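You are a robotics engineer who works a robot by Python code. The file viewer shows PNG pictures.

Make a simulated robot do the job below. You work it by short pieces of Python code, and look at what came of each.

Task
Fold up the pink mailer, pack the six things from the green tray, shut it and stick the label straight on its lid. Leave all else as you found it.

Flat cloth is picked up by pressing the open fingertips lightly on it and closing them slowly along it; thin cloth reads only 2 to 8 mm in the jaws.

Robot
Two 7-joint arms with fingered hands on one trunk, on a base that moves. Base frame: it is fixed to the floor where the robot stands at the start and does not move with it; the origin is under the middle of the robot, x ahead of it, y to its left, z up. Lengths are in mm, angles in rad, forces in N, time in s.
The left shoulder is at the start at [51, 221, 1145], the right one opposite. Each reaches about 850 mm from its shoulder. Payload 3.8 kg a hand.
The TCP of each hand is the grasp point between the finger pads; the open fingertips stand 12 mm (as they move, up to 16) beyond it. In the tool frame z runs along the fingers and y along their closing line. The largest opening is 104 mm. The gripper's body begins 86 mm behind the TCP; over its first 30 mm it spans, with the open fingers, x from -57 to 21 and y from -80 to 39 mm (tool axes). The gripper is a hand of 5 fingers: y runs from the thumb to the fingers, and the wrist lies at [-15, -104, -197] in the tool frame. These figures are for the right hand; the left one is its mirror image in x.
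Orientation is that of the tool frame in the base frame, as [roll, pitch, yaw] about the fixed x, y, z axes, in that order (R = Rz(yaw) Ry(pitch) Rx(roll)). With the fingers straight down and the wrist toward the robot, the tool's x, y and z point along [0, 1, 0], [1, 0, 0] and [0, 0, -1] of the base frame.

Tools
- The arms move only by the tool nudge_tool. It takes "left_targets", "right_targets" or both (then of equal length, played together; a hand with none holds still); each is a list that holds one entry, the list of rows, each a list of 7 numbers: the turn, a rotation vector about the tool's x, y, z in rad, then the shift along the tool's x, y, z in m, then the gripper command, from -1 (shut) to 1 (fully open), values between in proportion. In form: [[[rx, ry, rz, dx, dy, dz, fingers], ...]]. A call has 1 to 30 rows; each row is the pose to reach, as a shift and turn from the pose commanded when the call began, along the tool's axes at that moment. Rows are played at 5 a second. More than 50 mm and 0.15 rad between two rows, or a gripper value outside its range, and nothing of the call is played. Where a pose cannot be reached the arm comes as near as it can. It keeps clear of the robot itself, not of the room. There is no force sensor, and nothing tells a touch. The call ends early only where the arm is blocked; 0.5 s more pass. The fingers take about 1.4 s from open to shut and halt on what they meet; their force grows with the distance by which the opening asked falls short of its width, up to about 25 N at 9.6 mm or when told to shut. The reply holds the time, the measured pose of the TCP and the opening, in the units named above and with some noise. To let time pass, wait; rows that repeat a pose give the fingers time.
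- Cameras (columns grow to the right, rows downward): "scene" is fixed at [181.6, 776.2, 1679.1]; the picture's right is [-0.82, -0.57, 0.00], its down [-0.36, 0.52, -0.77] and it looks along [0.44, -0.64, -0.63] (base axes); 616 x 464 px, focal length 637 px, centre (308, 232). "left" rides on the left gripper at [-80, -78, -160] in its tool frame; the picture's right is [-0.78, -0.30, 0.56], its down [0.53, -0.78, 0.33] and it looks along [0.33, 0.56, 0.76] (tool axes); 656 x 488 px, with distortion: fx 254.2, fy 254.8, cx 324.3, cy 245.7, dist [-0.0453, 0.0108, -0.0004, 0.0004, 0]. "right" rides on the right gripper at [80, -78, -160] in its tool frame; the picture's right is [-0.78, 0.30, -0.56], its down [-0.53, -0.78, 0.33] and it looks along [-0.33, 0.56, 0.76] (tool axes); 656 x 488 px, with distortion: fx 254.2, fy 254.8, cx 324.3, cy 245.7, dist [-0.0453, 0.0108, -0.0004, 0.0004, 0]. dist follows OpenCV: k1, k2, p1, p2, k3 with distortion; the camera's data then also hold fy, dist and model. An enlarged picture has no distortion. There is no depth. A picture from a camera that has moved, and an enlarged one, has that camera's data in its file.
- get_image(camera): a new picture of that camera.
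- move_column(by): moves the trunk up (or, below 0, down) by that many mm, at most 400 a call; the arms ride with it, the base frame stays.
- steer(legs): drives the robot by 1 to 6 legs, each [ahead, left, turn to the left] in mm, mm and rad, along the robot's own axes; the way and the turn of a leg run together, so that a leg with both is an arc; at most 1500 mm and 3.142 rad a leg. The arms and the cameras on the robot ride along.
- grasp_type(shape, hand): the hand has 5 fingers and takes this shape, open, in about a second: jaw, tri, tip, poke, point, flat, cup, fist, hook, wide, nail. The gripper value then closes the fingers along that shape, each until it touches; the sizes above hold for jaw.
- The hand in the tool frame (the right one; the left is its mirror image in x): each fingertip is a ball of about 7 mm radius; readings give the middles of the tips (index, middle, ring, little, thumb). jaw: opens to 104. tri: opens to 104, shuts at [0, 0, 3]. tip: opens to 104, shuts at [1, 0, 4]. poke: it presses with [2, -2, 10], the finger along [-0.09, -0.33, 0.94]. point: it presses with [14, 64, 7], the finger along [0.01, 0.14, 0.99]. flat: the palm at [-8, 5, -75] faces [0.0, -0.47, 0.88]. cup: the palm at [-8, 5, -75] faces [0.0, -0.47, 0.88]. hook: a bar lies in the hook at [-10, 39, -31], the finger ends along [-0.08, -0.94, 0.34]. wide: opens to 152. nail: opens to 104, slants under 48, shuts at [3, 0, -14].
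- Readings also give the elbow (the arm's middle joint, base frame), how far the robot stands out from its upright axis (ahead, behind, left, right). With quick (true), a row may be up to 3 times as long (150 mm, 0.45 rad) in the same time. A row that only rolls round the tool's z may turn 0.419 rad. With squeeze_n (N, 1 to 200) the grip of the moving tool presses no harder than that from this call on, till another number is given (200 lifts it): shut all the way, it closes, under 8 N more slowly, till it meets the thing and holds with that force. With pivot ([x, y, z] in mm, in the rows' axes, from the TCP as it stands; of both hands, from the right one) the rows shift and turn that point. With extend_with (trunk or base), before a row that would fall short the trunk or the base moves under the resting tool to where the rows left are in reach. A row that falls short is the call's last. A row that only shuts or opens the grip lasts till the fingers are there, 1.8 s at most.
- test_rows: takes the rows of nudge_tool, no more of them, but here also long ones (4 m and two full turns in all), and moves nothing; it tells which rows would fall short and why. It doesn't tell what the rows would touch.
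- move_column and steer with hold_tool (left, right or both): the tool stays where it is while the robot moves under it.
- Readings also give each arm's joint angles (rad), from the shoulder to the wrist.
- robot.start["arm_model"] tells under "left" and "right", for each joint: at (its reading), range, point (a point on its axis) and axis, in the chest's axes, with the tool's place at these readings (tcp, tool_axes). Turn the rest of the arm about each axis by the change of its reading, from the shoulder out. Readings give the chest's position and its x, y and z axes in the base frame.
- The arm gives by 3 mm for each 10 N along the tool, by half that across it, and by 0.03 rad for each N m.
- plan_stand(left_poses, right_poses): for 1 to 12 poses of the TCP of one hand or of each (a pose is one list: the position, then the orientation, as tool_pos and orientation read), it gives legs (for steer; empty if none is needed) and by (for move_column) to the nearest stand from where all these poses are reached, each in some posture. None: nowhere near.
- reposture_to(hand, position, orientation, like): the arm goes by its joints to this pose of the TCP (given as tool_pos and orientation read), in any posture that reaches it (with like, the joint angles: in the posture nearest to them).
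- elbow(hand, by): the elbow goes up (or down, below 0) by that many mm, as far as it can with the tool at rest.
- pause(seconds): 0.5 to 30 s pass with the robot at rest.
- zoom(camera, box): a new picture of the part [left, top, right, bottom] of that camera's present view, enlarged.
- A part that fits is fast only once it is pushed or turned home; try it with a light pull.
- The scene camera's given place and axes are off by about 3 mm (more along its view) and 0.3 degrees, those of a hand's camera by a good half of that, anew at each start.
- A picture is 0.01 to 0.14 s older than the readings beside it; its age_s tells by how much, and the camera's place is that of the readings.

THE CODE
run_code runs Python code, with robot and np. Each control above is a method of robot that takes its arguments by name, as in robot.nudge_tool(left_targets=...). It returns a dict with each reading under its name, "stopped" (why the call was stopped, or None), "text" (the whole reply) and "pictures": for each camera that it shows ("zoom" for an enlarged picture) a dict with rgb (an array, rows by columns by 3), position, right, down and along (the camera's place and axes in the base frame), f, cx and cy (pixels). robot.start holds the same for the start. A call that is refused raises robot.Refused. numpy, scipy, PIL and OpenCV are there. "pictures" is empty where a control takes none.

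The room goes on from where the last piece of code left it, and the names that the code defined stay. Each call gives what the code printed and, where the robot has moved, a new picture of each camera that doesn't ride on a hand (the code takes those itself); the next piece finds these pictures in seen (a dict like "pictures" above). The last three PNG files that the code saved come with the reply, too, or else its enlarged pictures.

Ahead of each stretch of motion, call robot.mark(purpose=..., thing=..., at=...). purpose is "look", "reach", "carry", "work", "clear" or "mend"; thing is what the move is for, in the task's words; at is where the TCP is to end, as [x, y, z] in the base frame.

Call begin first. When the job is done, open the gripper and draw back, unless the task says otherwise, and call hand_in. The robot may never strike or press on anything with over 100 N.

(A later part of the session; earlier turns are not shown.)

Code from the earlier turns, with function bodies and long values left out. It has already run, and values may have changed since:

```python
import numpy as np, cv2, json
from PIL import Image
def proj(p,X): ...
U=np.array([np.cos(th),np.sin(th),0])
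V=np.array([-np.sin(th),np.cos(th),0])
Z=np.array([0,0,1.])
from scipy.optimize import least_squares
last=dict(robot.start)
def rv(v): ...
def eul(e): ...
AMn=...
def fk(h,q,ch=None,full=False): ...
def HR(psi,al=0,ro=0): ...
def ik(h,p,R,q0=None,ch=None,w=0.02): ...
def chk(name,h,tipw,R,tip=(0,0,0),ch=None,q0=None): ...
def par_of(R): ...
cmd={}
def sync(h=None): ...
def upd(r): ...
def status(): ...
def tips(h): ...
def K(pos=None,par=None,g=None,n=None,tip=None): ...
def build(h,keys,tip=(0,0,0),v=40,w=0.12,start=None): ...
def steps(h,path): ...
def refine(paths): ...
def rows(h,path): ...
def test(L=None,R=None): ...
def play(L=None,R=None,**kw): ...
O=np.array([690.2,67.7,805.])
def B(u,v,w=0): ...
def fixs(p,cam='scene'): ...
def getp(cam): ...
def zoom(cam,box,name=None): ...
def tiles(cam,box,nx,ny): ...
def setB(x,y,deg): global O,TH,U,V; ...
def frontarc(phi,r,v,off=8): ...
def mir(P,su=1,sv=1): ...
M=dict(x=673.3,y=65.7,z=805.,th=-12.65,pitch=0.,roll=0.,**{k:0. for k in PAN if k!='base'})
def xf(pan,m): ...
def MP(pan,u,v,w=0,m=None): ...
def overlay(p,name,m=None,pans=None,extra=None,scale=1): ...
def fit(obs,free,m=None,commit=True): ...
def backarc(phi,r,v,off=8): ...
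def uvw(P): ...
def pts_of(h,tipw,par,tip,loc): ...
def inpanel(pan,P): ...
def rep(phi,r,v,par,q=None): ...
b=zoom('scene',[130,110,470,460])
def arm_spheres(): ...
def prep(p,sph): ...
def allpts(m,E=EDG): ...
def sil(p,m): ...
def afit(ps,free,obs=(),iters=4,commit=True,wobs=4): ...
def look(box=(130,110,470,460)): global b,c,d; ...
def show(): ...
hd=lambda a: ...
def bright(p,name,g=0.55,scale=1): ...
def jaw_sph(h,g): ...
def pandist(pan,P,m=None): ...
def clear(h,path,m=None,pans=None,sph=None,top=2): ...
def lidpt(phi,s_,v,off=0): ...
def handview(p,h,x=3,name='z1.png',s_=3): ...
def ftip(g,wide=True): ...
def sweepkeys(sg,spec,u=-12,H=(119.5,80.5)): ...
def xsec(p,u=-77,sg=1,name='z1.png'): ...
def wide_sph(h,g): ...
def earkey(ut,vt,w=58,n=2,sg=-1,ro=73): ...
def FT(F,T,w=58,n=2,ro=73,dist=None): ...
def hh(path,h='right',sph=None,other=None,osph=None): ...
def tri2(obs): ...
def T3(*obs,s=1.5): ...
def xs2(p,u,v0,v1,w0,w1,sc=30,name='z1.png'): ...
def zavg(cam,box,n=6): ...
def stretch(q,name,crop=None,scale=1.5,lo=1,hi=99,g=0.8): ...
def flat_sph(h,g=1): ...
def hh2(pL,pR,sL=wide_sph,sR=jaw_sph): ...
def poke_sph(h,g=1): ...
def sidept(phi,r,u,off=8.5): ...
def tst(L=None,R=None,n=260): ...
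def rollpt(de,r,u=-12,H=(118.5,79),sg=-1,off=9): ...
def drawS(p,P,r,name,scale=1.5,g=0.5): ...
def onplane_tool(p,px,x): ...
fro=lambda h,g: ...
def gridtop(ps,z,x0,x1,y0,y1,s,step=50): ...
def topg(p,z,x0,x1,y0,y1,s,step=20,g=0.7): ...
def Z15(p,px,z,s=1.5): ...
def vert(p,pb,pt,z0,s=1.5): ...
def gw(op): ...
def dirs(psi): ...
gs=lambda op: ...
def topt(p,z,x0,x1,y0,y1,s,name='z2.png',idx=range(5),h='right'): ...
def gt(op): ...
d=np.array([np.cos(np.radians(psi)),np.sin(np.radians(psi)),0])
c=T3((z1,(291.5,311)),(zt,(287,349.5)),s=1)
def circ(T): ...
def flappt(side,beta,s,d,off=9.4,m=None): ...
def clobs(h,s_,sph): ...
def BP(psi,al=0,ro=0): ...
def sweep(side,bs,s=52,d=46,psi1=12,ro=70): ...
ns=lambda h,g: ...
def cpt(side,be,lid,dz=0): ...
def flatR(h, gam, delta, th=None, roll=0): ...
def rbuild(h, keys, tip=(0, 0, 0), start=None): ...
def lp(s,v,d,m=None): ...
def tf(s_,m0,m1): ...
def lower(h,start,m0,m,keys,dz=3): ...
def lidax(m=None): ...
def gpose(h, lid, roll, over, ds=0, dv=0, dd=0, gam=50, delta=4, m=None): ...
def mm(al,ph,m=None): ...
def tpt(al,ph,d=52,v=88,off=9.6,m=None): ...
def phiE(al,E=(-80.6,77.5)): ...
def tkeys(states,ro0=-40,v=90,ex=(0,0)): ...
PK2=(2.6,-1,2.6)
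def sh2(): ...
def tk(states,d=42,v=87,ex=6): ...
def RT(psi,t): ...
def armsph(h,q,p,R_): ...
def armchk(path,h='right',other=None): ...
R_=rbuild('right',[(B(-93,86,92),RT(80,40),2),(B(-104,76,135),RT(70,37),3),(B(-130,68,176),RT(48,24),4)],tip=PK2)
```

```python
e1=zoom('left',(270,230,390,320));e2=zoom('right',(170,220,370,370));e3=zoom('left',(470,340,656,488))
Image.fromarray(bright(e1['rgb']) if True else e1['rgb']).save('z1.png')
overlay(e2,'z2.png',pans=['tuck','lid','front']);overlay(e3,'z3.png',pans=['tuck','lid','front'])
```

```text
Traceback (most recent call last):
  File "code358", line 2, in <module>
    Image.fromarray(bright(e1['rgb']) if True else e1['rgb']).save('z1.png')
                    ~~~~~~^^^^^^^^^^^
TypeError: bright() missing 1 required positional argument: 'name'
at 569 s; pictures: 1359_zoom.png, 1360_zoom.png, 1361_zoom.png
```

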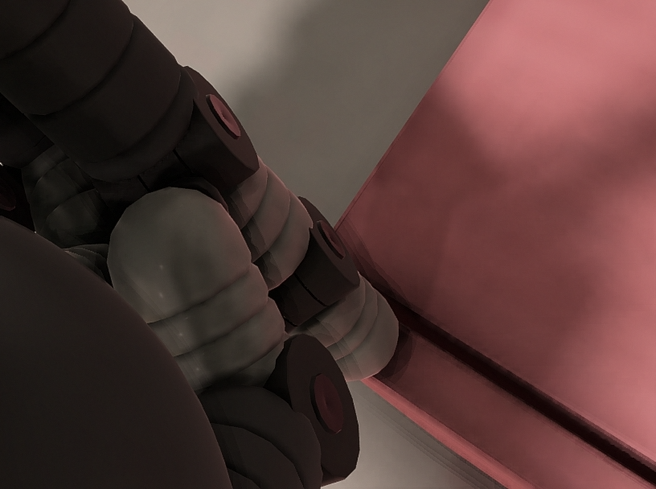

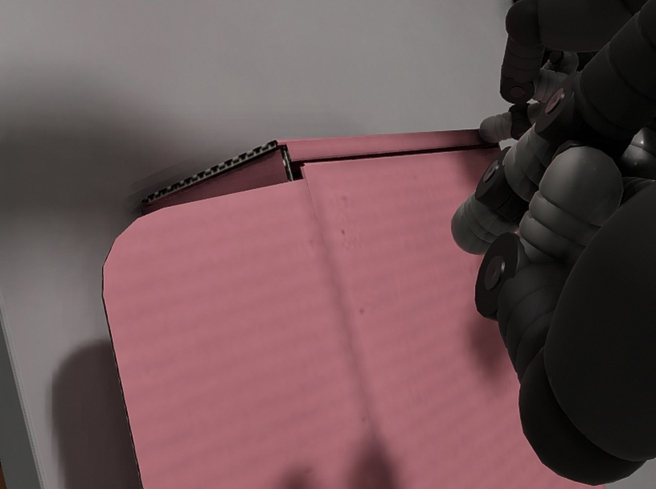

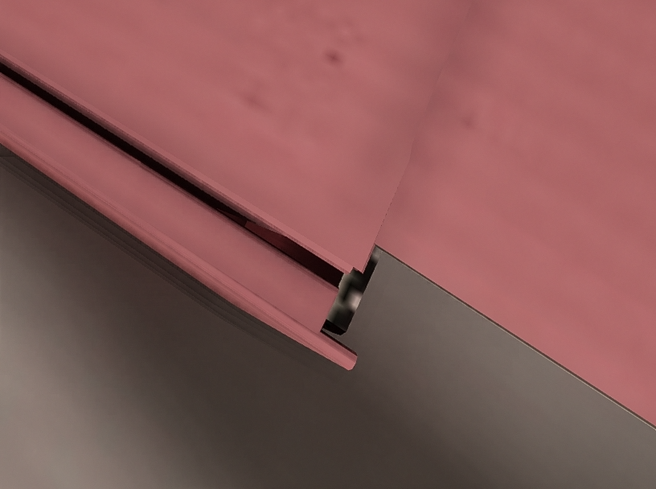

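```python
obs=[(e2,'tuck',(384,87,0),(103,265)),(e2,'tuck',(378,101.5,0),(116,238)),(e2,'tuck',(364,107.5,0),(163,208)),(e2,'lid',(311,112.5,-1.2),(303,164)),(e3,'lid',(311,112.5,-1.2),(360,273)),(e3,'tuck',(311,107.5,-1.2),(376,245))]
m=afit([b,c,d,e2,e3],['lid','tuck'],obs=obs,commit=False)
m=afit([b,c,d,e2,e3],['lid','tuck','x','y','th'],obs=obs,commit=False)
overlay(e2,'z2.png',m=m,pans=['tuck','lid','front']);overlay(e3,'z3.png',m=m,pans=['tuck','lid','front'])
print(uvw(MP('tuck',384,66,0,m)),uvw(MP('tuck',311,66,0,m)))
```

```text
{'lid': 88.9, 'tuck': 30.9} pts [65, 156, 92, 41, 25] median 1.79
{'lid': 88.9, 'tuck': 22.7, 'x': 660.4, 'y': 25.1, 'th': -2.1} pts [64, 150, 92, 43, 27] median 1.54
[-142.44    64.09    54.233] [-74.328  64.418  80.496]
at 569 s; pictures: z2.png, z3.png
```

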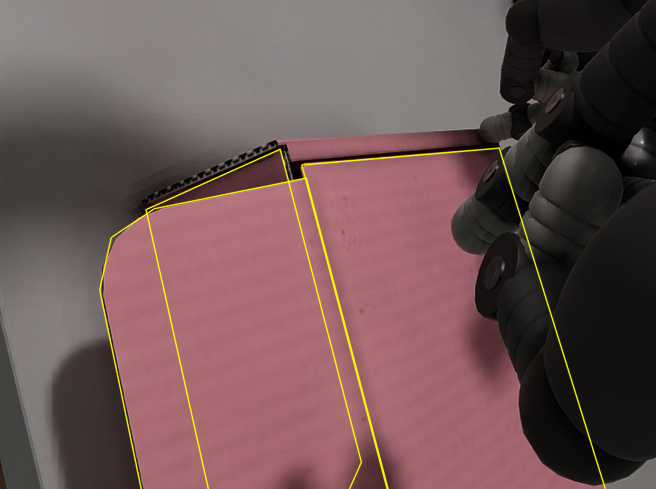

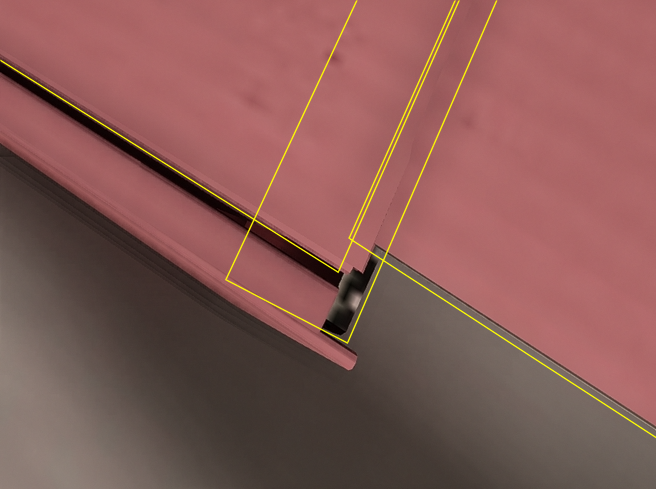

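```python
M.update(x=660.4,y=25.4,th=-2.2,lid=88.9,tuck=26);setB(M['x'],M['y'],M['th'])
RP=RT(30,42)
R_=rbuild('right',[(B(-160,70,125),RT(38,33),3),(B(-166,72,62),RP,3),(B(-157,72,43),RP,2)],tip=PK2)
clear('right',R_,pans=['tuck','front','lid'],sph=poke_sph);armchk(R_[::3]);print(tst(None,R_))
```

```text
0 [-142.   68.  164.] [(92, 'tuck', 'f0tip'), (96, 'front', 'f0tip')] low 958 f0tip
1 [-153.   68.  147.] [(80, 'tuck', 'f0tip'), (91, 'front', 'f0tip')] low 941 f0tip
2 [-159.   69.  128.] [(66, 'tuck', 'f0tip'), (84, 'front', 'f0tip')] low 923 f0tip
3 [-163.   69.  107.] [(48, 'tuck', 'f0tip'), (78, 'front', 'f0tip')] low 901 f0tip
4 [-165.   70.   83.] [(29, 'tuck', 'f0tip'), (76, 'front', 'f0tip')] low 878 f0tip
5 [-166.   70.   65.] [(18, 'tuck', 'f0tip'), (77, 'front', 'f0tip')] low 860 f0tip
6 [-163.   70.   54.] [(13, 'tuck', 'f0tip'), (74, 'front', 'f0tip')] low 849 f0tip
7 [-157.   70.   46.] [(8, 'tuck', 'f0tip'), (68, 'front', 'f0tip')] low 841 f0tip
0 0.0 [ 1.95  0.43 -1.87  2.23  0.54 -1.19  1.3 ] 67 cam hand elb [ 402. -294. 1206.]
1 0.0 [ 1.75  0.27 -2.02  2.24  0.11 -1.53  1.58] 116 cam hand elb [ 419. -252. 1147.]
2 0.0 [ 1.59  0.18 -2.14  2.11 -0.12 -1.66  1.69] 152 cam hand elb [ 418. -227. 1097.]
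every row is in reach
at 569 s; pictures: scene
```

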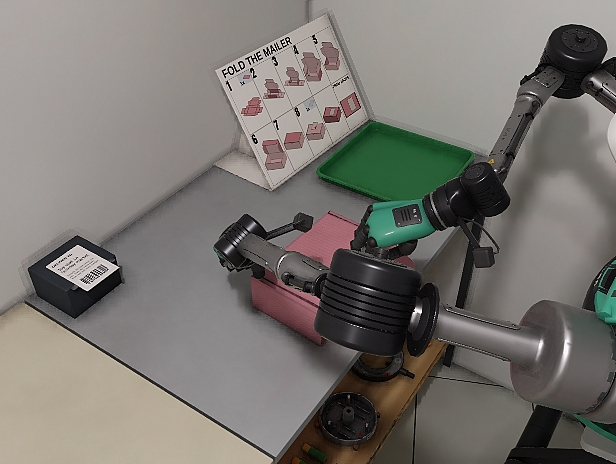

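```python
print(AMn['right']['rng'].round(2).tolist())
RP=RT(38,42)
R_=rbuild('right',[(B(-160,70,125),RT(42,33),3),(B(-166,72,62),RP,3),(B(-157,72,43),RP,2)],tip=PK2)
print(tst(None,R_))
robot.mark(purpose='reach',thing='front tuck of the pink mailer',at=B(-157,72,45).round().tolist())
play(None,R_);look();sh2()
e2=zoom('right',(200,190,400,340));overlay(e2,'z1.png',pans=['tuck','lid','front'],extra=tips('right')[:1])
```

```text
[[-1.15, 2.97], [-0.4, 2.57], [-2.57, 2.57], [0.03, 2.51], [-2.86, 2.86], [-2.01, 2.01], [-3.0, 3.0]]
every row is in reach
NOTE ["right joints allow a turn about the tool's z of: [1.571, -6.283]"]
left pos [729.6 144.4 891.9] par [-35.9   3.1  -9.9] dev [ 0.1 -1.3 15.8] [-0.01  -0.016  0.004] open 0.0 q [ 2.05  0.51 -2.38  1.26 -0.54  0.47  2.69]
right pos [504.6 101.7 854.1] par [ 27.8  35.6 -24.3] dev [-1.7 -0.2  2.6] [ 0.002 -0.003 -0.001] open 0.0 q [ 1.65  0.22 -2.16  2.14 -0.12 -1.54  1.6 ]
R [-158.1   72.8   45. ] L [ 63.4 119.   83.7] [3.4, -0.3, 3.4] [-2.2, 0.2, 3.6]
at 572 s; pictures: scene, z3.png, z2.png, z1.png
```

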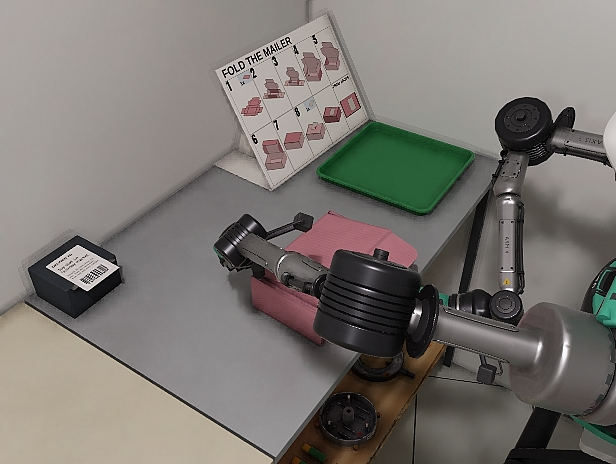

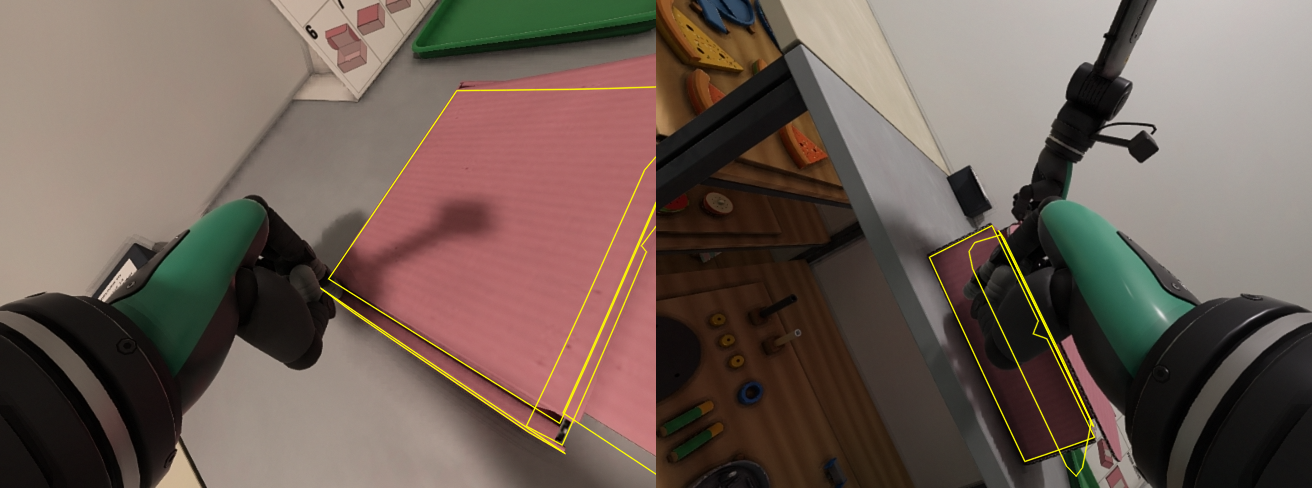

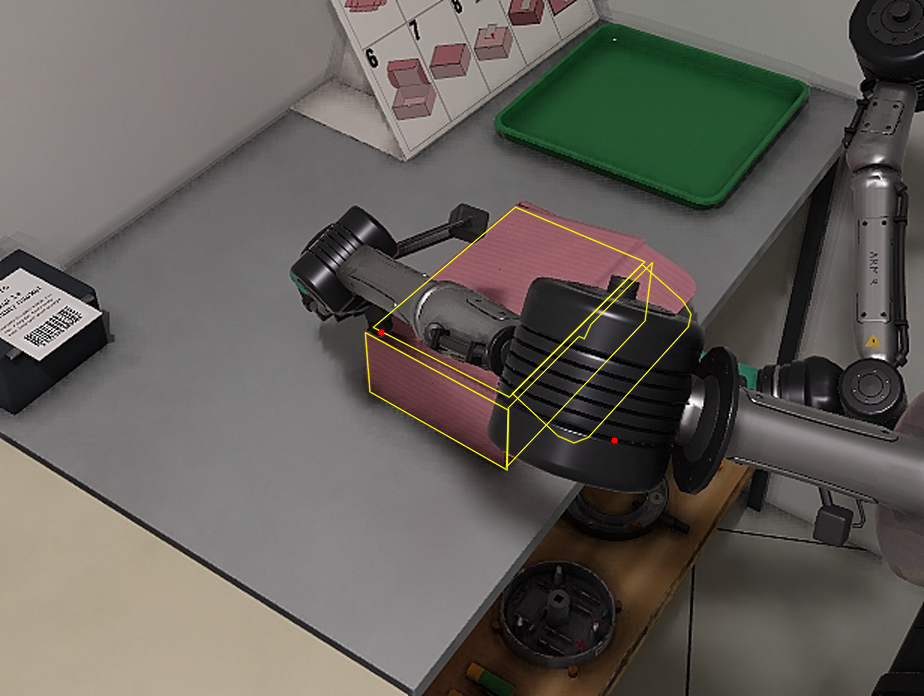

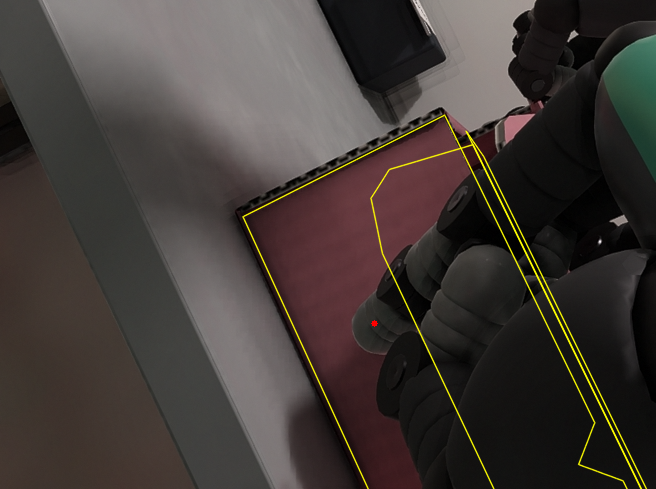

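```python
look();M['lid']=78;M['tuck']=25
e2=zoom('right',(300,200,500,350));e4=zoom('right',(380,380,520,488));e5=zoom('scene',(300,190,440,290))
m=afit([b,c,d,e2,e4,e5],['lid','tuck'],iters=6)
overlay(e2,'z1.png',pans=['tuck','lid','front']);overlay(e4,'z2.png',pans=['tuck','lid','front']);overlay(e5,'z3.png',pans=['tuck','lid','front'])
print(uvw(MP('tuck',384,72,0,m)),uvw(MP('tuck',311,72,0,m)))
```

```text
{'lid': 79.1, 'tuck': 58.1} pts [67, 159, 42, 9, 9, 39] median 1.36
[-120.595   72.      53.45 ] [-70.578  72.    106.623]
at 572 s; pictures: z1.png, z2.png, z3.png
```

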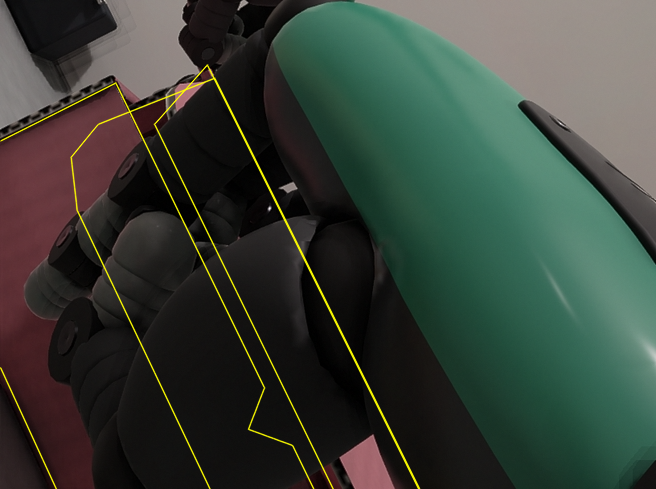

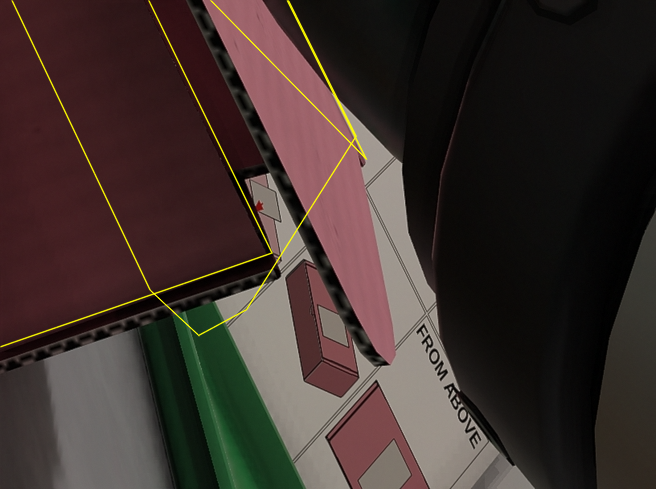

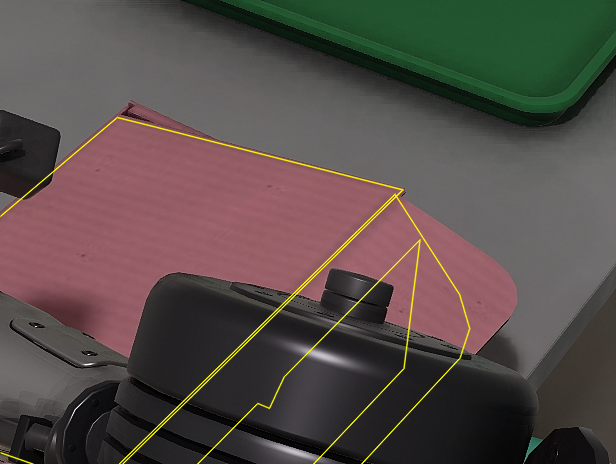

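```python
for ph in (22,26,30,34):
    m=dict(M,tuck=ph);print(ph,[proj(e4,MP('tuck',a,b_,0,m))[0].round() for a,b_ in[(364,-107.5),(378,-101.5),(384,-87),(384,0)]],[proj(e5,MP('tuck',a,b_,-1.2,m))[0].round() for a,b_ in[(364,-107.5),(378,-101.5),(384,-87)]],uvw(MP('tuck',384,72,0,m)).round(1))
M['tuck']=27
overlay(e4,'z2.png',pans=['tuck','lid','front']);overlay(e5,'z3.png',pans=['tuck','lid','front']);overlay(c,'z1.png',pans=['tuck','lid','front'])
```

```text
22 [array([409., 329.]), array([412., 364.]), array([381., 315.]), array([ 155., -142.])] [array([500., 257.]), array([521., 282.]), array([516., 308.])] [-142.9   72.    92.8]
26 [array([389., 331.]), array([385., 366.]), array([351., 319.]), array([ 129., -134.])] [array([497., 263.]), array([517., 289.]), array([512., 316.])] [-141.7   72.    87.9]
30 [array([369., 332.]), array([359., 368.]), array([323., 320.]), array([ 104., -127.])] [array([494., 268.]), array([514., 296.]), array([508., 323.])] [-140.2   72.    83. ]
34 [array([350., 332.]), array([333., 367.]), array([294., 321.]), array([  79., -122.])] [array([491., 273.]), array([509., 302.]), array([503., 330.])] [-138.3   72.    78.3]
at 572 s; pictures: z2.png, z3.png, z1.png
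```

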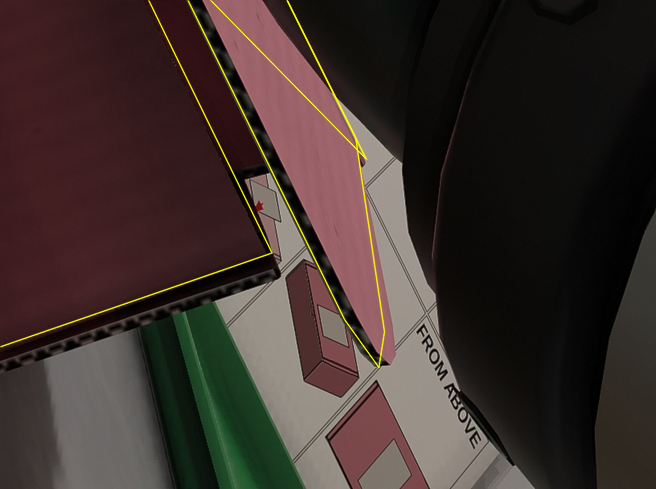

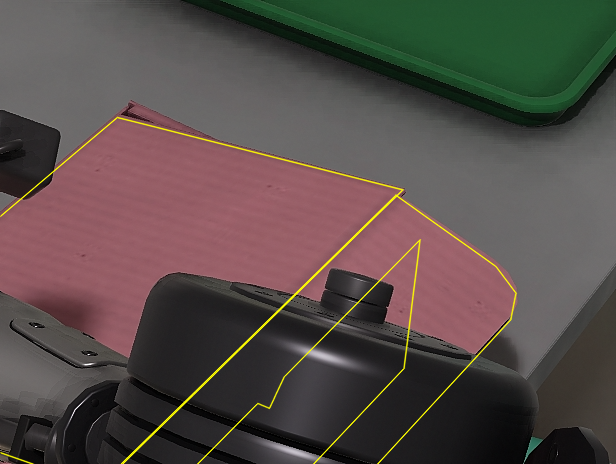

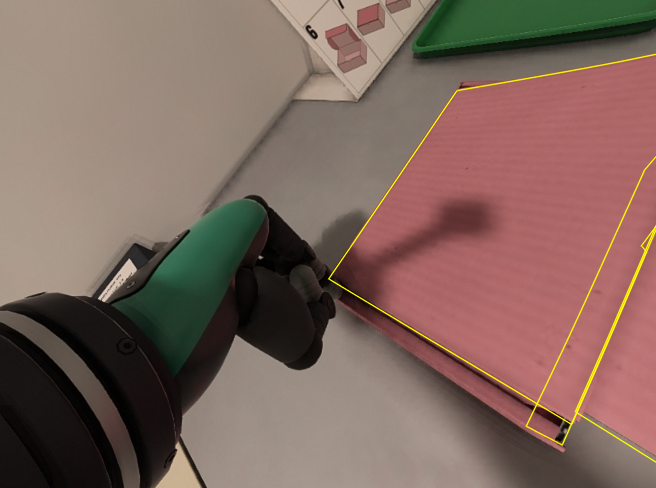

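```python
M['tuck']=26
RP=RT(38,35)
def ept(al,ph,v=72,off=(-5.5,-8.5)): return MP('tuck',384,v,0,mm(al,ph))+off[0]*U+off[1]*Z
offR2=np.array([1.5,0,-2.3]);PK3=np.array([3.4,-0.3,3.4])
ST=[(13,26),(15,36),(19,50),(24,66),(29,81),(33,93),(36,103)]
R_=rbuild('right',[(ept(*s)+offR2,RP,1) for s in ST],tip=PK3)
R0=[dict(s,p=s['p']-offR2) for s in R_]
clear('right',R0,m=[mm(*s) for s in ST],pans=['tuck','front'],sph=poke_sph)
for s in ST: print(s,uvw(ept(*s)).round(1))
S_,nm=poke_sph('right')
for s,st in zip(R0,ST):
    P=s['p']+S_[:,:3]@s['R'].T;dd=pandist('tuck',P,mm(*st))-S_[:,3];print(st,[(nm[j],round(dd[j])) for j in np.argsort(dd)[:5]])
```

```text
0 [-147.   70.   90.] [(1, 'tuck', 'f0tip'), (59, 'front', 'f0tip')] low 884 f0tip
1 [-142.   70.   85.] [(1, 'tuck', 'f0tip'), (54, 'front', 'f0tip')] low 880 f0tip
2 [-134.   70.   84.] [(1, 'tuck', 'f0tip'), (45, 'front', 'f0tip')] low 879 f0tip
3 [-120.   70.   86.] [(1, 'tuck', 'f0tip'), (32, 'front', 'f0tip')] low 880 f0tip
4 [-105.   70.   89.] [(1, 'tuck', 'f0tip'), (18, 'front', 'f0tip')] low 883 f0tip
5 [-91.  70.  93.] [(0, 'tuck', 'f0tip'), (8, 'front', 'f0tip')] low 887 f0tip
6 [-78.  70.  96.] [(0, 'tuck', 'f0tip'), (8, 'front', 'f0tip')] low 890 f0tip
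(13, 26) [-146.8   72.    85.7]
(15, 36) [-142.4   72.    81.3]
(19, 50) [-133.5   72.    80.2]
(24, 66) [-120.1   72.    81.5]
(29, 81) [-104.7   72.    85. ]
(33, 93) [-90.6  72.   88.7]
(36, 103) [-78.   72.   91.4]
(13, 26) [('f0tip', 1), ('f0dist', 6), ('f0mid', 26), ('f1dist', 28), ('thtip', 33)]
(15, 36) [('f0tip', 1), ('f0dist', 6), ('f0mid', 26), ('f1dist', 28), ('thtip', 33)]
(19, 50) [('f0tip', 1), ('f0dist', 6), ('f0mid', 26), ('f1dist', 27), ('f1mid', 31)]
(24, 66) [('f0tip', 1), ('f0dist', 6), ('f0mid', 25), ('f1dist', 25), ('f2mid', 26)]
(29, 81) [('f0tip', 1), ('f0dist', 6), ('f2mid', 19), ('f1mid', 21), ('f1dist', 22)]
(33, 93) [('f0tip', 0), ('f0dist', 5), ('f2mid', 13), ('f1mid', 16), ('f3mid', 18)]
(36, 103) [('f0tip', 0), ('f0dist', 5), ('f2mid', 7), ('f1mid', 11), ('f3mid', 12)]
at 572 s; pictures: none, as the robot has not moved
```

```python
robot.mark(purpose='work',thing='front tuck of the pink mailer',at=ept(36,103).round().tolist())
R_=rbuild('right',[(B(-157,72,76)+offR2,RT(38,37),2),(B(-147,72,85)+offR2,RP,1),(ept(16,38)+offR2+2*Z,RP,2),(ept(20,50)+offR2,RP,1)],tip=PK3)
play(None,R_);look();M['lid']=70;M['tuck']=50
e4=zoom('right',(360,340,540,488));e5=zoom('scene',(300,180,440,280));e2=zoom('right',(260,180,420,300))
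m=afit([b,c,e5],['lid','tuck'],iters=6)
sh2();overlay(e2,'z1.png',pans=['tuck','lid','front'],extra=tips('right')[:1]);print(uvw(MP('tuck',384,72,0,m)))
```

```text
NOTE ["right joints allow a turn about the tool's z of: [0.873, -1.396]"]
left pos [729.1 144.7 891.9] par [-35.9   3.1  -9.9] dev [-0.4 -1.  15.8] [-0.01  -0.016  0.004] open 0.0 q [ 2.05  0.51 -2.38  1.25 -0.54  0.47  2.69]
right pos [529.3 100.5 892.9] par [ 30.5  28.9 -20.8] dev [-2.1  0.5  2.3] [-0.002 -0.001  0.001] open 0.0 q [ 1.74  0.33 -2.02  2.17  0.11 -1.37  1.5 ]
{'lid': 71.3, 'tuck': 28.6} pts [88, 163, 61] median 1.52
R [-133.7   70.9   84.2] L [ 62.9 119.3  83.7] [1.9, -1.0, 3.1] [-2.2, 0.2, 3.6]
[-137.627   72.     114.59 ]
at 573 s; pictures: scene, z3.png, z2.png, z1.png
```

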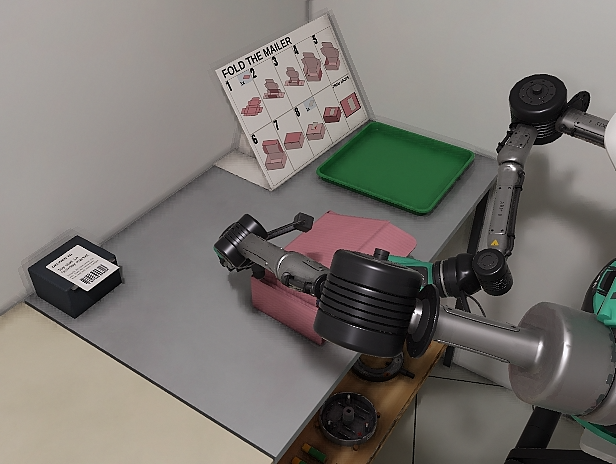

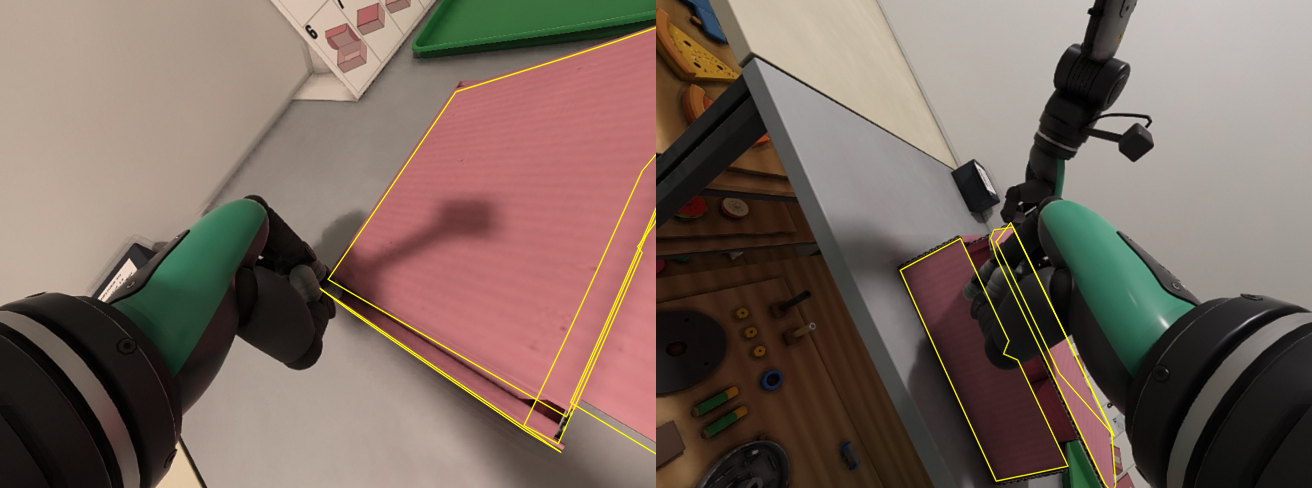

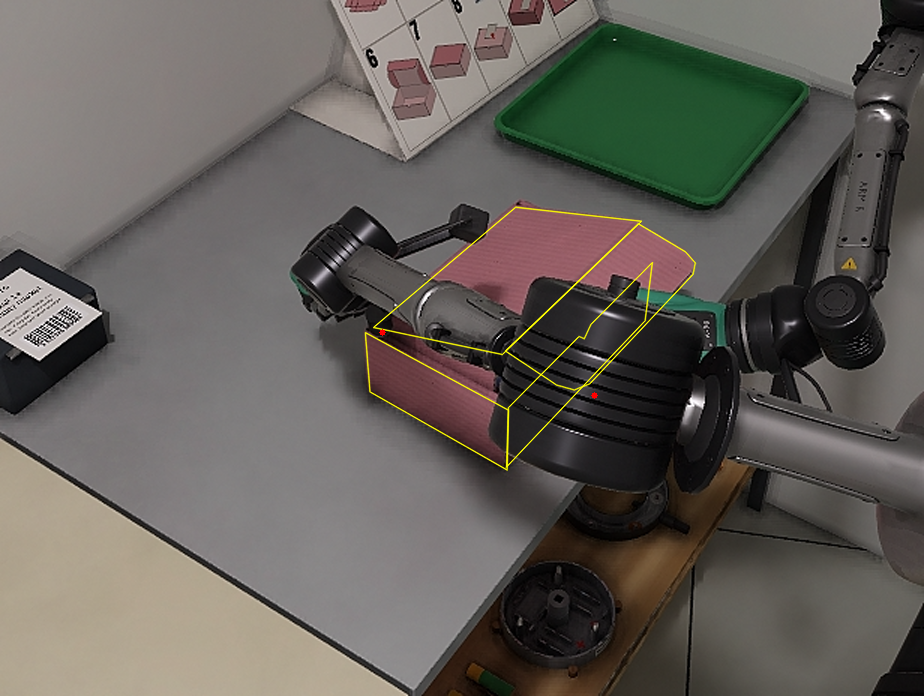

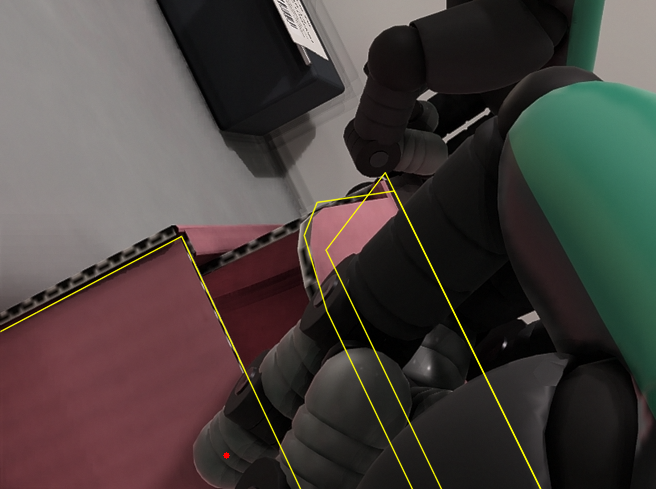

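```python
e4=zoom('right',(380,340,560,488));e5=zoom('scene',(300,180,440,280))
overlay(e4,'z2.png',pans=['tuck','lid','front']);overlay(e5,'z3.png',pans=['tuck','lid','front'])
S_,nm=poke_sph('right');S_[0,:3]=[3.4,-0.3,3.4]
def chain(i,j,n=8): return np.linspace(S_[nm.index(i)],S_[nm.index(j)],n)
IDX=np.vstack([chain('f0tip','f0dist'),chain('f0dist','f0mid'),chain('f0mid','f0prox')])
KN=np.vstack([chain('f1dist','f1mid'),chain('f1mid','f1kn'),chain('f2tip','f2mid'),chain('f2mid','f2kn'),chain('f3tip','f3mid'),chain('f3mid','f3kn')])
def uw(P): return np.c_[(P-O)@U,(P-O)@Z]
def segd(Q,a,b_):
    t=np.clip((Q-a)@(b_-a)/((b_-a)@(b_-a)),0,1);return np.linalg.norm(Q-a-t[:,None]*(b_-a),axis=1),t
def gaps(p,R,al,ph):
    m=mm(al,ph);C,E=uw(np.array([MP('tuck',311,60,0,m),MP('tuck',384,60,0,m)]));out=[]
    for G in (IDX,KN):
        dd,t=segd(uw(p+G[:,:3]@R.T),C,E);dd=dd-G[:,3]-1.2;j=dd.argmin();out+=[dd[j],j,t[j]*73]
    A=np.vstack([IDX,KN]);dw=(segd(uw(p+A[:,:3]@R.T),np.array([-79.2,0]),np.array([-79.2,76.5]))[0]-A[:,3]-1.2).min()
    return np.array(out+[dw])
pm=np.array(last['right_tool_pos']);Rm=eul(last['right_orientation'])
print(gaps(pm,Rm,90-M['lid']+0.5,M['tuck']).round(1),last['right_fingertips'])
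def solve2(al,ph,t,psi=38):
    R=RT(psi,t);E=MP('tuck',384,72,0,mm(al,ph));best=None
    p0=E-R@np.array([5,12,-28.])-11*U
    s=least_squares(lambda x:gaps(p0+U*x[0]+Z*x[1],R,al,ph)[[0,3]],[0.,0.],diff_step=None)
    p=p0+U*s.x[0]+Z*s.x[1];return p,R,gaps(p,R,al,ph)
for al,ph,t in [(19,30,35),(21,42,35),(24,55,35),(27,68,35),(29,80,35),(31,90,35),(31,90,28),(32,100,28),(32,104,22)]:
    p,R,g=solve2(al,ph,t);print(al,ph,t,'tip',uvw(p+R@PK3).round(1),g.round(1))
```

```text
[-4.4 11.  73.   4.4  0.  73.  46.4] [[1.9, -1.0, 3.1], [-8.4, -3.2, -46.7], [-23.7, -7.2, -55.2], [-36.9, -9.3, -62.1], [5.9, -2.9, -41.5]]
19 30 35 tip [-136.2   63.2   74.7] [ 0.  13.  73.   0.   0.  73.  48.3]
21 42 35 tip [-130.7   63.2   67.6] [ 0.  13.  73.   0.   0.  73.  42.8]
24 55 35 tip [-121.9   63.2   63.7] [-0. 13. 73. -0.  0. 73. 34.]
27 68 35 tip [-110.8   63.2   60.8] [ 0.  13.  73.   0.   0.  73.  22.9]
29 80 35 tip [-100.    63.2   60.5] [-0.  12.  73.  -0.  23.  48.1 12.1]
31 90 35 tip [-90.3  63.2  63.9] [ 0.  10.  73.  -0.  23.  43.7  2.4]
31 90 28 tip [-94.8  63.2  69.9] [-0.   7.  73.  -0.  23.  38.3  6.9]
32 100 28 tip [-84.5  63.2  78.5] [-0.  4. 73. -0. 23. 27. -3.]
32 104 22 tip [-79.6  63.2  56.4] [ -0.4  11.   73.  -10.4   7.   50.2  -8.3]
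at 573 s; pictures: z2.png, z3.png
```

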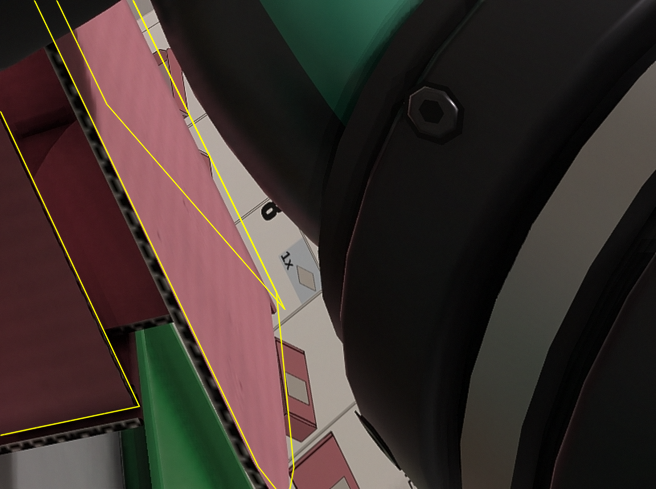

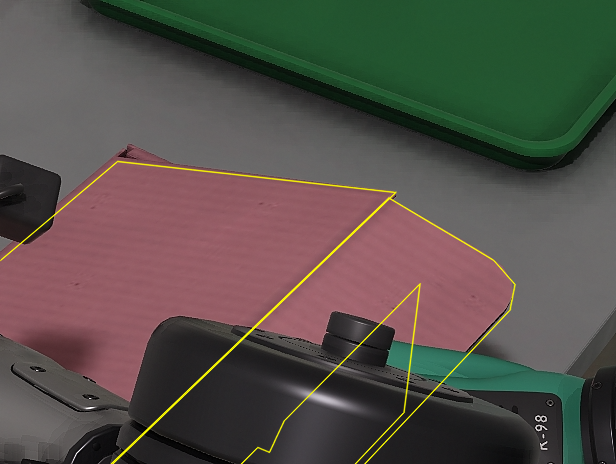

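```python
def toolray(p,px):
    o=np.array(p['position']);dv=np.array(p['along'])+np.array(p['right'])*(px[0]-p['cx'])/p['f']+np.array(p['down'])*(px[1]-p['cy'])/p['f']
    return Rm.T@(o-pm),Rm.T@dv
for name,px,xs in [('DIP',(243,395),(9,11,13)),('PIP',(322,305),(11,13,15)),('tipfront',(194,445),(2,))]:
    o,dv=toolray(e2,px)
    print(name,[(o+dv*(x-o[0])/dv[0]).round(1) for x in xs])
e6=zoom('right',(290,210,390,320));bright(e6,'z1.png') if 'rgb' in e6 else None
e7=zoom('left',(520,280,656,488));overlay(e7,'z2.png',pans=['tuck','lid','front'])
```

```text
DIP [array([  9. ,   4.4, -10. ]), array([ 11. ,   2.1, -14.3]), array([ 13. ,  -0.3, -18.5])]
PIP [array([ 11. ,  15.1, -31.5]), array([ 13. ,  12.3, -35.3]), array([ 15. ,   9.6, -39. ])]
tipfront [array([ 2. ,  4.7, 18.7])]
at 573 s; pictures: z1.png, z2.png
```

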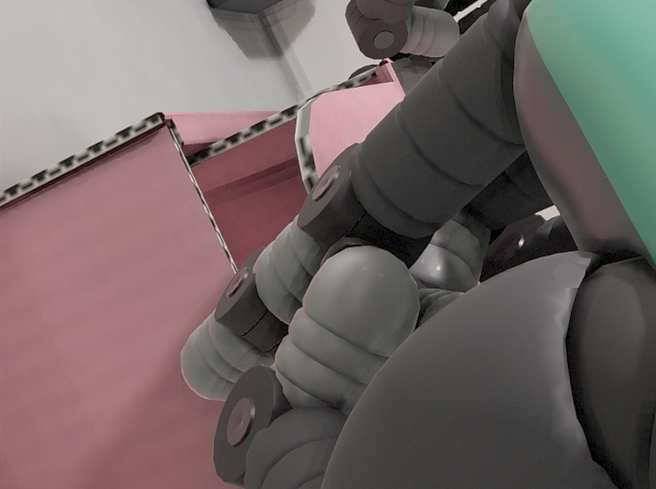

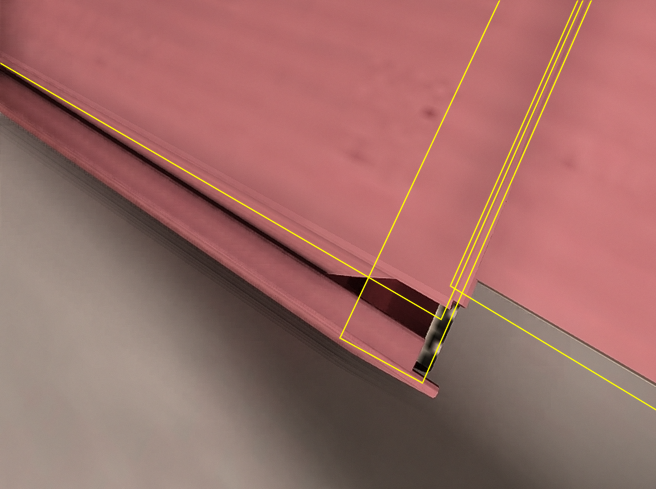

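```python
def mkhand(dz=0):
    global IDX,KN
    L_=lambda a,b_,n=8: np.linspace(np.array(a,float),np.array(b_,float),n)
    IDX=np.vstack([L_((3,-0.5,3.3,7.2),(3.8,3.5,-14,7.5)),L_((3.8,3.5,-14,7.5),(5.5,12,-36,8.5)),L_((5.5,12,-36,8.5),(6,20,-72,10))])
    KN=np.vstack([L_((-10,8,-30+dz,7.5),(-11.5,32,-36+dz,8.5)),L_((-11.5,32,-36+dz,8.5),(-12,22,-74,10)),L_((-26,4,-38+dz,7.5),(-28,27,-40+dz,8.5)),L_((-28,27,-40+dz,8.5),(-29,19,-76,10)),L_((-40,0,-47+dz,7),(-43,19,-47+dz,8)),L_((-43,19,-47+dz,8),(-45,15,-77,10))])
for dz in (0,-5):
    mkhand(dz);print('dz',dz,gaps(pm,Rm,90-M['lid']+0.5,M['tuck']).round(1))
    for al,ph,t in [(19,30,35),(21,42,35),(24,55,35),(27,68,35),(29,80,35),(31,90,35),(33,100,35),(29,80,40),(31,90,42),(33,100,42),(33,105,45)]:
        p,R,g=solve2(al,ph,t);print(al,ph,t,'tip',uvw(p+R@PK3).round(1),g.round(1))
```

```text
dz 0 [-0.3 12.  73.  -2.7  0.  73.  46.7]
19 30 35 tip [-134.7   63.2   83.9] [-0.  11.  73.   0.   0.  73.  47.6]
21 42 35 tip [-129.2   63.2   76.8] [ 0.  11.  73.   0.   0.  73.  41.6]
24 55 35 tip [-120.4   63.2   72.9] [ 0.  11.  73.   0.   0.  72.9 32.8]
27 68 35 tip [-109.4   63.2   70.1] [ 0.  11.  73.   0.   0.  71.3 21.7]
29 80 35 tip [-97.9  63.2  67.4] [ 0.  11.  73.   0.   7.  48.3 10.3]
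31 90 35 tip [-88.3  63.2  70.8] [ 0.   9.  73.   0.   7.  44.2  0.7]
33 100 35 tip [-78.4  63.2  76.3] [ 0.   6.  73.   0.   7.  38.9 -7.6]
29 80 40 tip [-95.2  63.2  66.6] [-0.  11.  73.   0.   0.  70.5  7.6]
31 90 42 tip [-83.8  63.2  67.4] [ 0.  11.  73.  -0.   7.  47.8 -3.8]
33 100 42 tip [-73.9  63.2  71.7] [-0.   9.  73.  -0.   7.  43.6 -6.5]
33 105 45 tip [-67.4  63.2  71.1] [ 0.   9.  73.   0.   7.  42.2 -2.1]
dz -5 [-0.3 12.  73.   2.3  0.  73.  46.7]
19 30 35 tip [-133.1   63.2   78.9] [-0.  13.  73.  -0.   0.  73.  45.5]
21 42 35 tip [-127.6   63.2   71.8] [ 0. 13. 73.  0.  0. 73. 40.]
24 55 35 tip [-118.8   63.2   67.9] [-0.  13.  73.  -0.   0.  73.  31.1]
27 68 35 tip [-107.7   63.2   65. ] [ 0.  13.  73.  -0.   0.  72.9 20.1]
29 80 35 tip [-96.1  63.2  62.1] [ 0.  12.  73.   0.   7.  50.   8.5]
31 90 35 tip [-86.4  63.2  65. ] [ 0.  11.  73.   0.   7.  46.1 -1.2]
33 100 35 tip [-76.2  63.2  70.7] [-0.   9.  73.  -0.   7.  40.6 -7.7]
29 80 40 tip [-93.   63.2  61.6] [ 0.  13.  73.   0.   0.  72.1  5.4]
31 90 42 tip [-81.4  63.2  62.1] [ 0.  12.  73.   0.   7.  49.6 -6.2]
33 100 42 tip [-71.3  63.2  66.2] [-0.  11.  73.  -0.   7.  45.6 -7.5]
33 105 45 tip [-64.5  63.2  65.7] [ 0.  10.  73.  -0.   7.  44.1 -3.1]
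at 573 s; pictures: none, as the robot has not moved
```

```python
mkhand(-2.5)
def hp(al,ph,t,vv=70):
    p,R,g=solve2(al,ph,t);tp=uvw(p+R@PK3);return B(tp[0],vv,tp[2]),R
for s in [(19,30,35),(21,42,35),(24,55,35),(27,68,35)]: print(s,uvw(hp(*s)[0]).round(1))
print(uvw(cmd['right']['p']+cmd['right']['R']@PK3-offR2))
R_=rbuild('right',[(hp(*s)[0]+offR2+2*U,hp(*s)[1],2) for s in [(21,42,35),(24,55,35),(27,68,35)]],tip=PK3)
play(None,R_);look();M['lid']=63;M['tuck']=66
e5=zoom('scene',(300,170,440,270));e2=zoom('right',(260,170,420,290));e4=zoom('right',(360,340,540,488))
m=afit([b,c,e5],['lid','tuck','x','y','th'],iters=6,commit=False)
m=afit([b,c,e5],['lid','tuck'],iters=6)
sh2();overlay(e2,'z1.png',pans=['tuck','lid','front'],extra=tips('right')[:1]);print(uvw(MP('tuck',384,72,0,m)))
```

```text
(19, 30, 35) [-133.9   70.    81.4]
(21, 42, 35) [-128.4   70.    74.3]
(24, 55, 35) [-119.6   70.    70.4]
(27, 68, 35) [-108.5   70.    67.5]
[-133.252   72.      83.802]
NOTE ["right joints allow a turn about the tool's z of: [1.745, -1.396]"]
left pos [731.2 144.5 890.4] par [-35.9   3.2  -9.7] dev [ 1.7 -1.2 14.3] [-0.009 -0.02   0.005] open 0.0 q [ 2.05  0.51 -2.38  1.25 -0.54  0.46  2.69]
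right pos [554.7  96.4 878.3] par [ 30.5  29.4 -21. ] dev [-3.3 -0.5  4. ] [-0.    -0.009  0.004] open 0.0 q [ 1.72  0.34 -2.05  2.08  0.07 -1.28  1.51]
{'lid': 65.8, 'tuck': 55.1, 'x': 669.8, 'y': 25.1, 'th': -1.0} pts [90, 160, 47] median 0.56
{'lid': 62.9, 'tuck': 71.6} pts [113, 173, 66] median 3.1
R [-108.    68.4   69. ] L [ 65.  119.2  82.2] [2.5, -0.8, 3.7] [-2.2, 0.2, 3.6]
[-108.631   72.      97.027]
at 575 s; pictures: scene, z3.png, z2.png, z1.png
```

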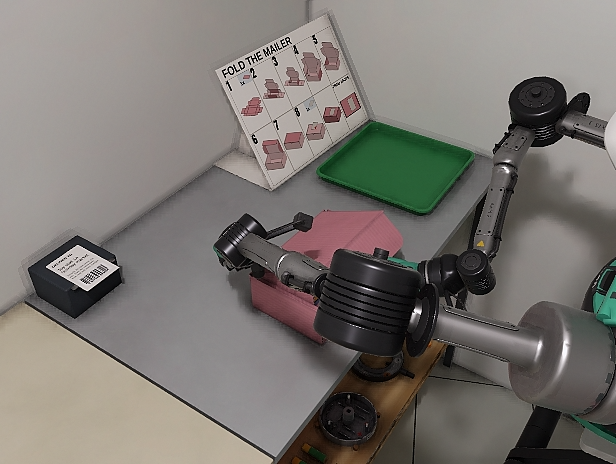

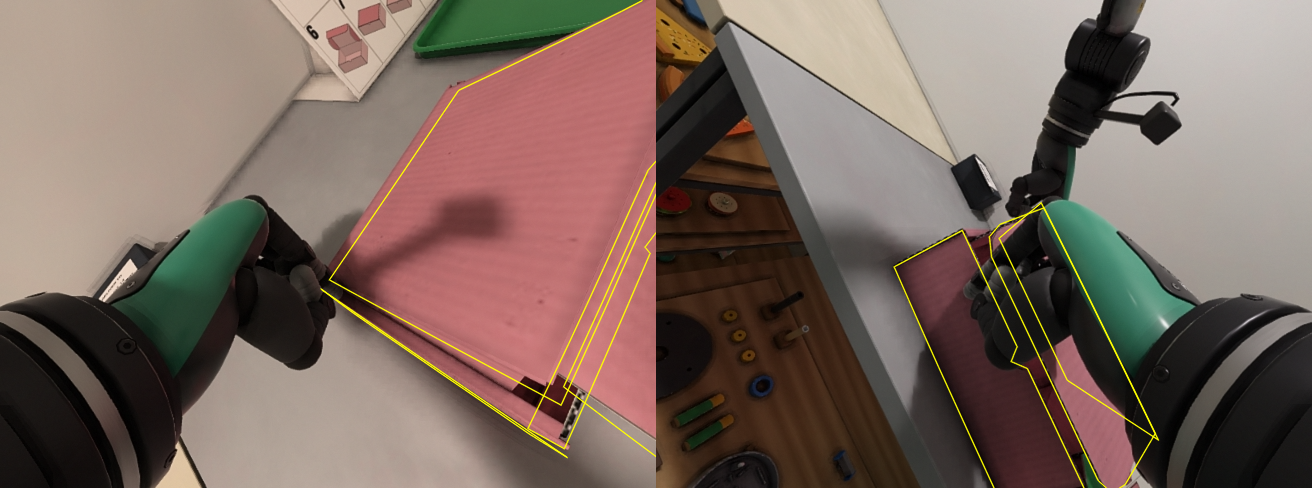

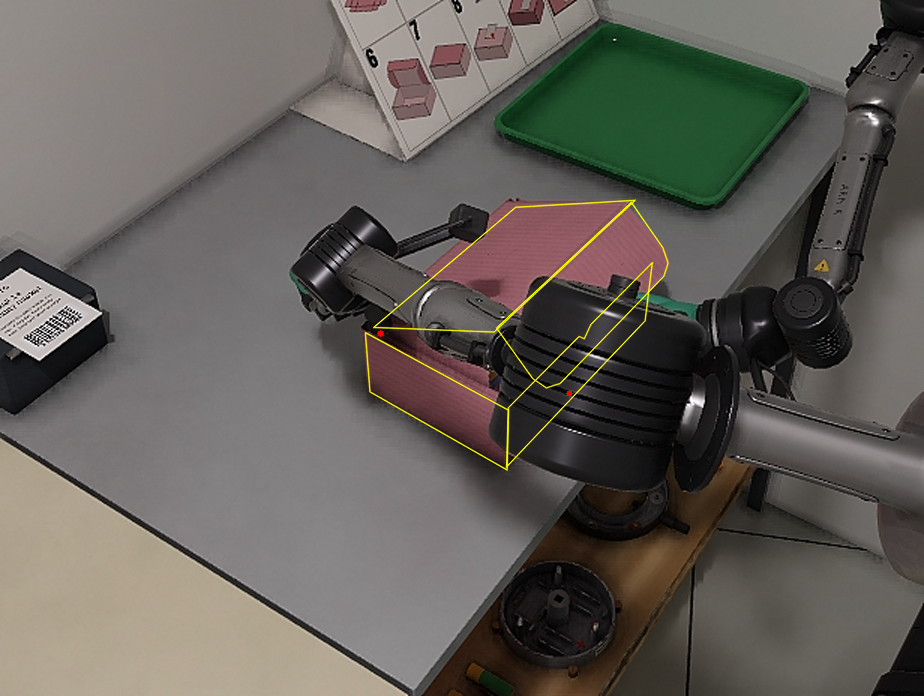

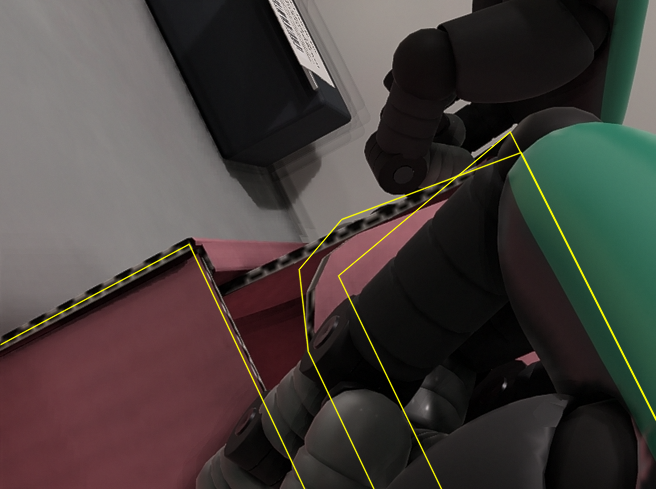

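```python
M.update(lid=66,tuck=55,x=667,th=-1.2)
e6=zoom('right',(220,215,340,305));e7=zoom('left',(480,340,656,472));e8=zoom('scene',(235,260,355,350));e9=zoom('left',(400,50,520,140))
m=afit([b,c,d,e5,e6,e7,e8],['lid','tuck','x','y','th','pitch','roll','z','back'],iters=7,commit=False)
Image.fromarray(np.hstack([overlay(e6,None,m=m,pans=['front','oL','tuck']),overlay(e7,None,m=m,pans=['front','oL','tuck','lid'])])).save('z1.png')
Image.fromarray(np.hstack([overlay(e8,None,m=m,pans=['front','oL','tuck']),overlay(e5,None,m=m,pans=['front','oR','tuck','lid'])])).save('z2.png')
overlay(e9,'z3.png',m=m,pans=['oR','back','lid'])
```

```text
{'lid': 68.3, 'tuck': 57.7, 'x': 665.8, 'y': 25.4, 'th': -0.6, 'pitch': -1.6, 'roll': 0.5, 'z': 805.1, 'back': 86.2} pts [77, 155, 58, 51, 23, 24, 36] median 0.43
at 575 s; pictures: z1.png, z2.png, z3.png
```

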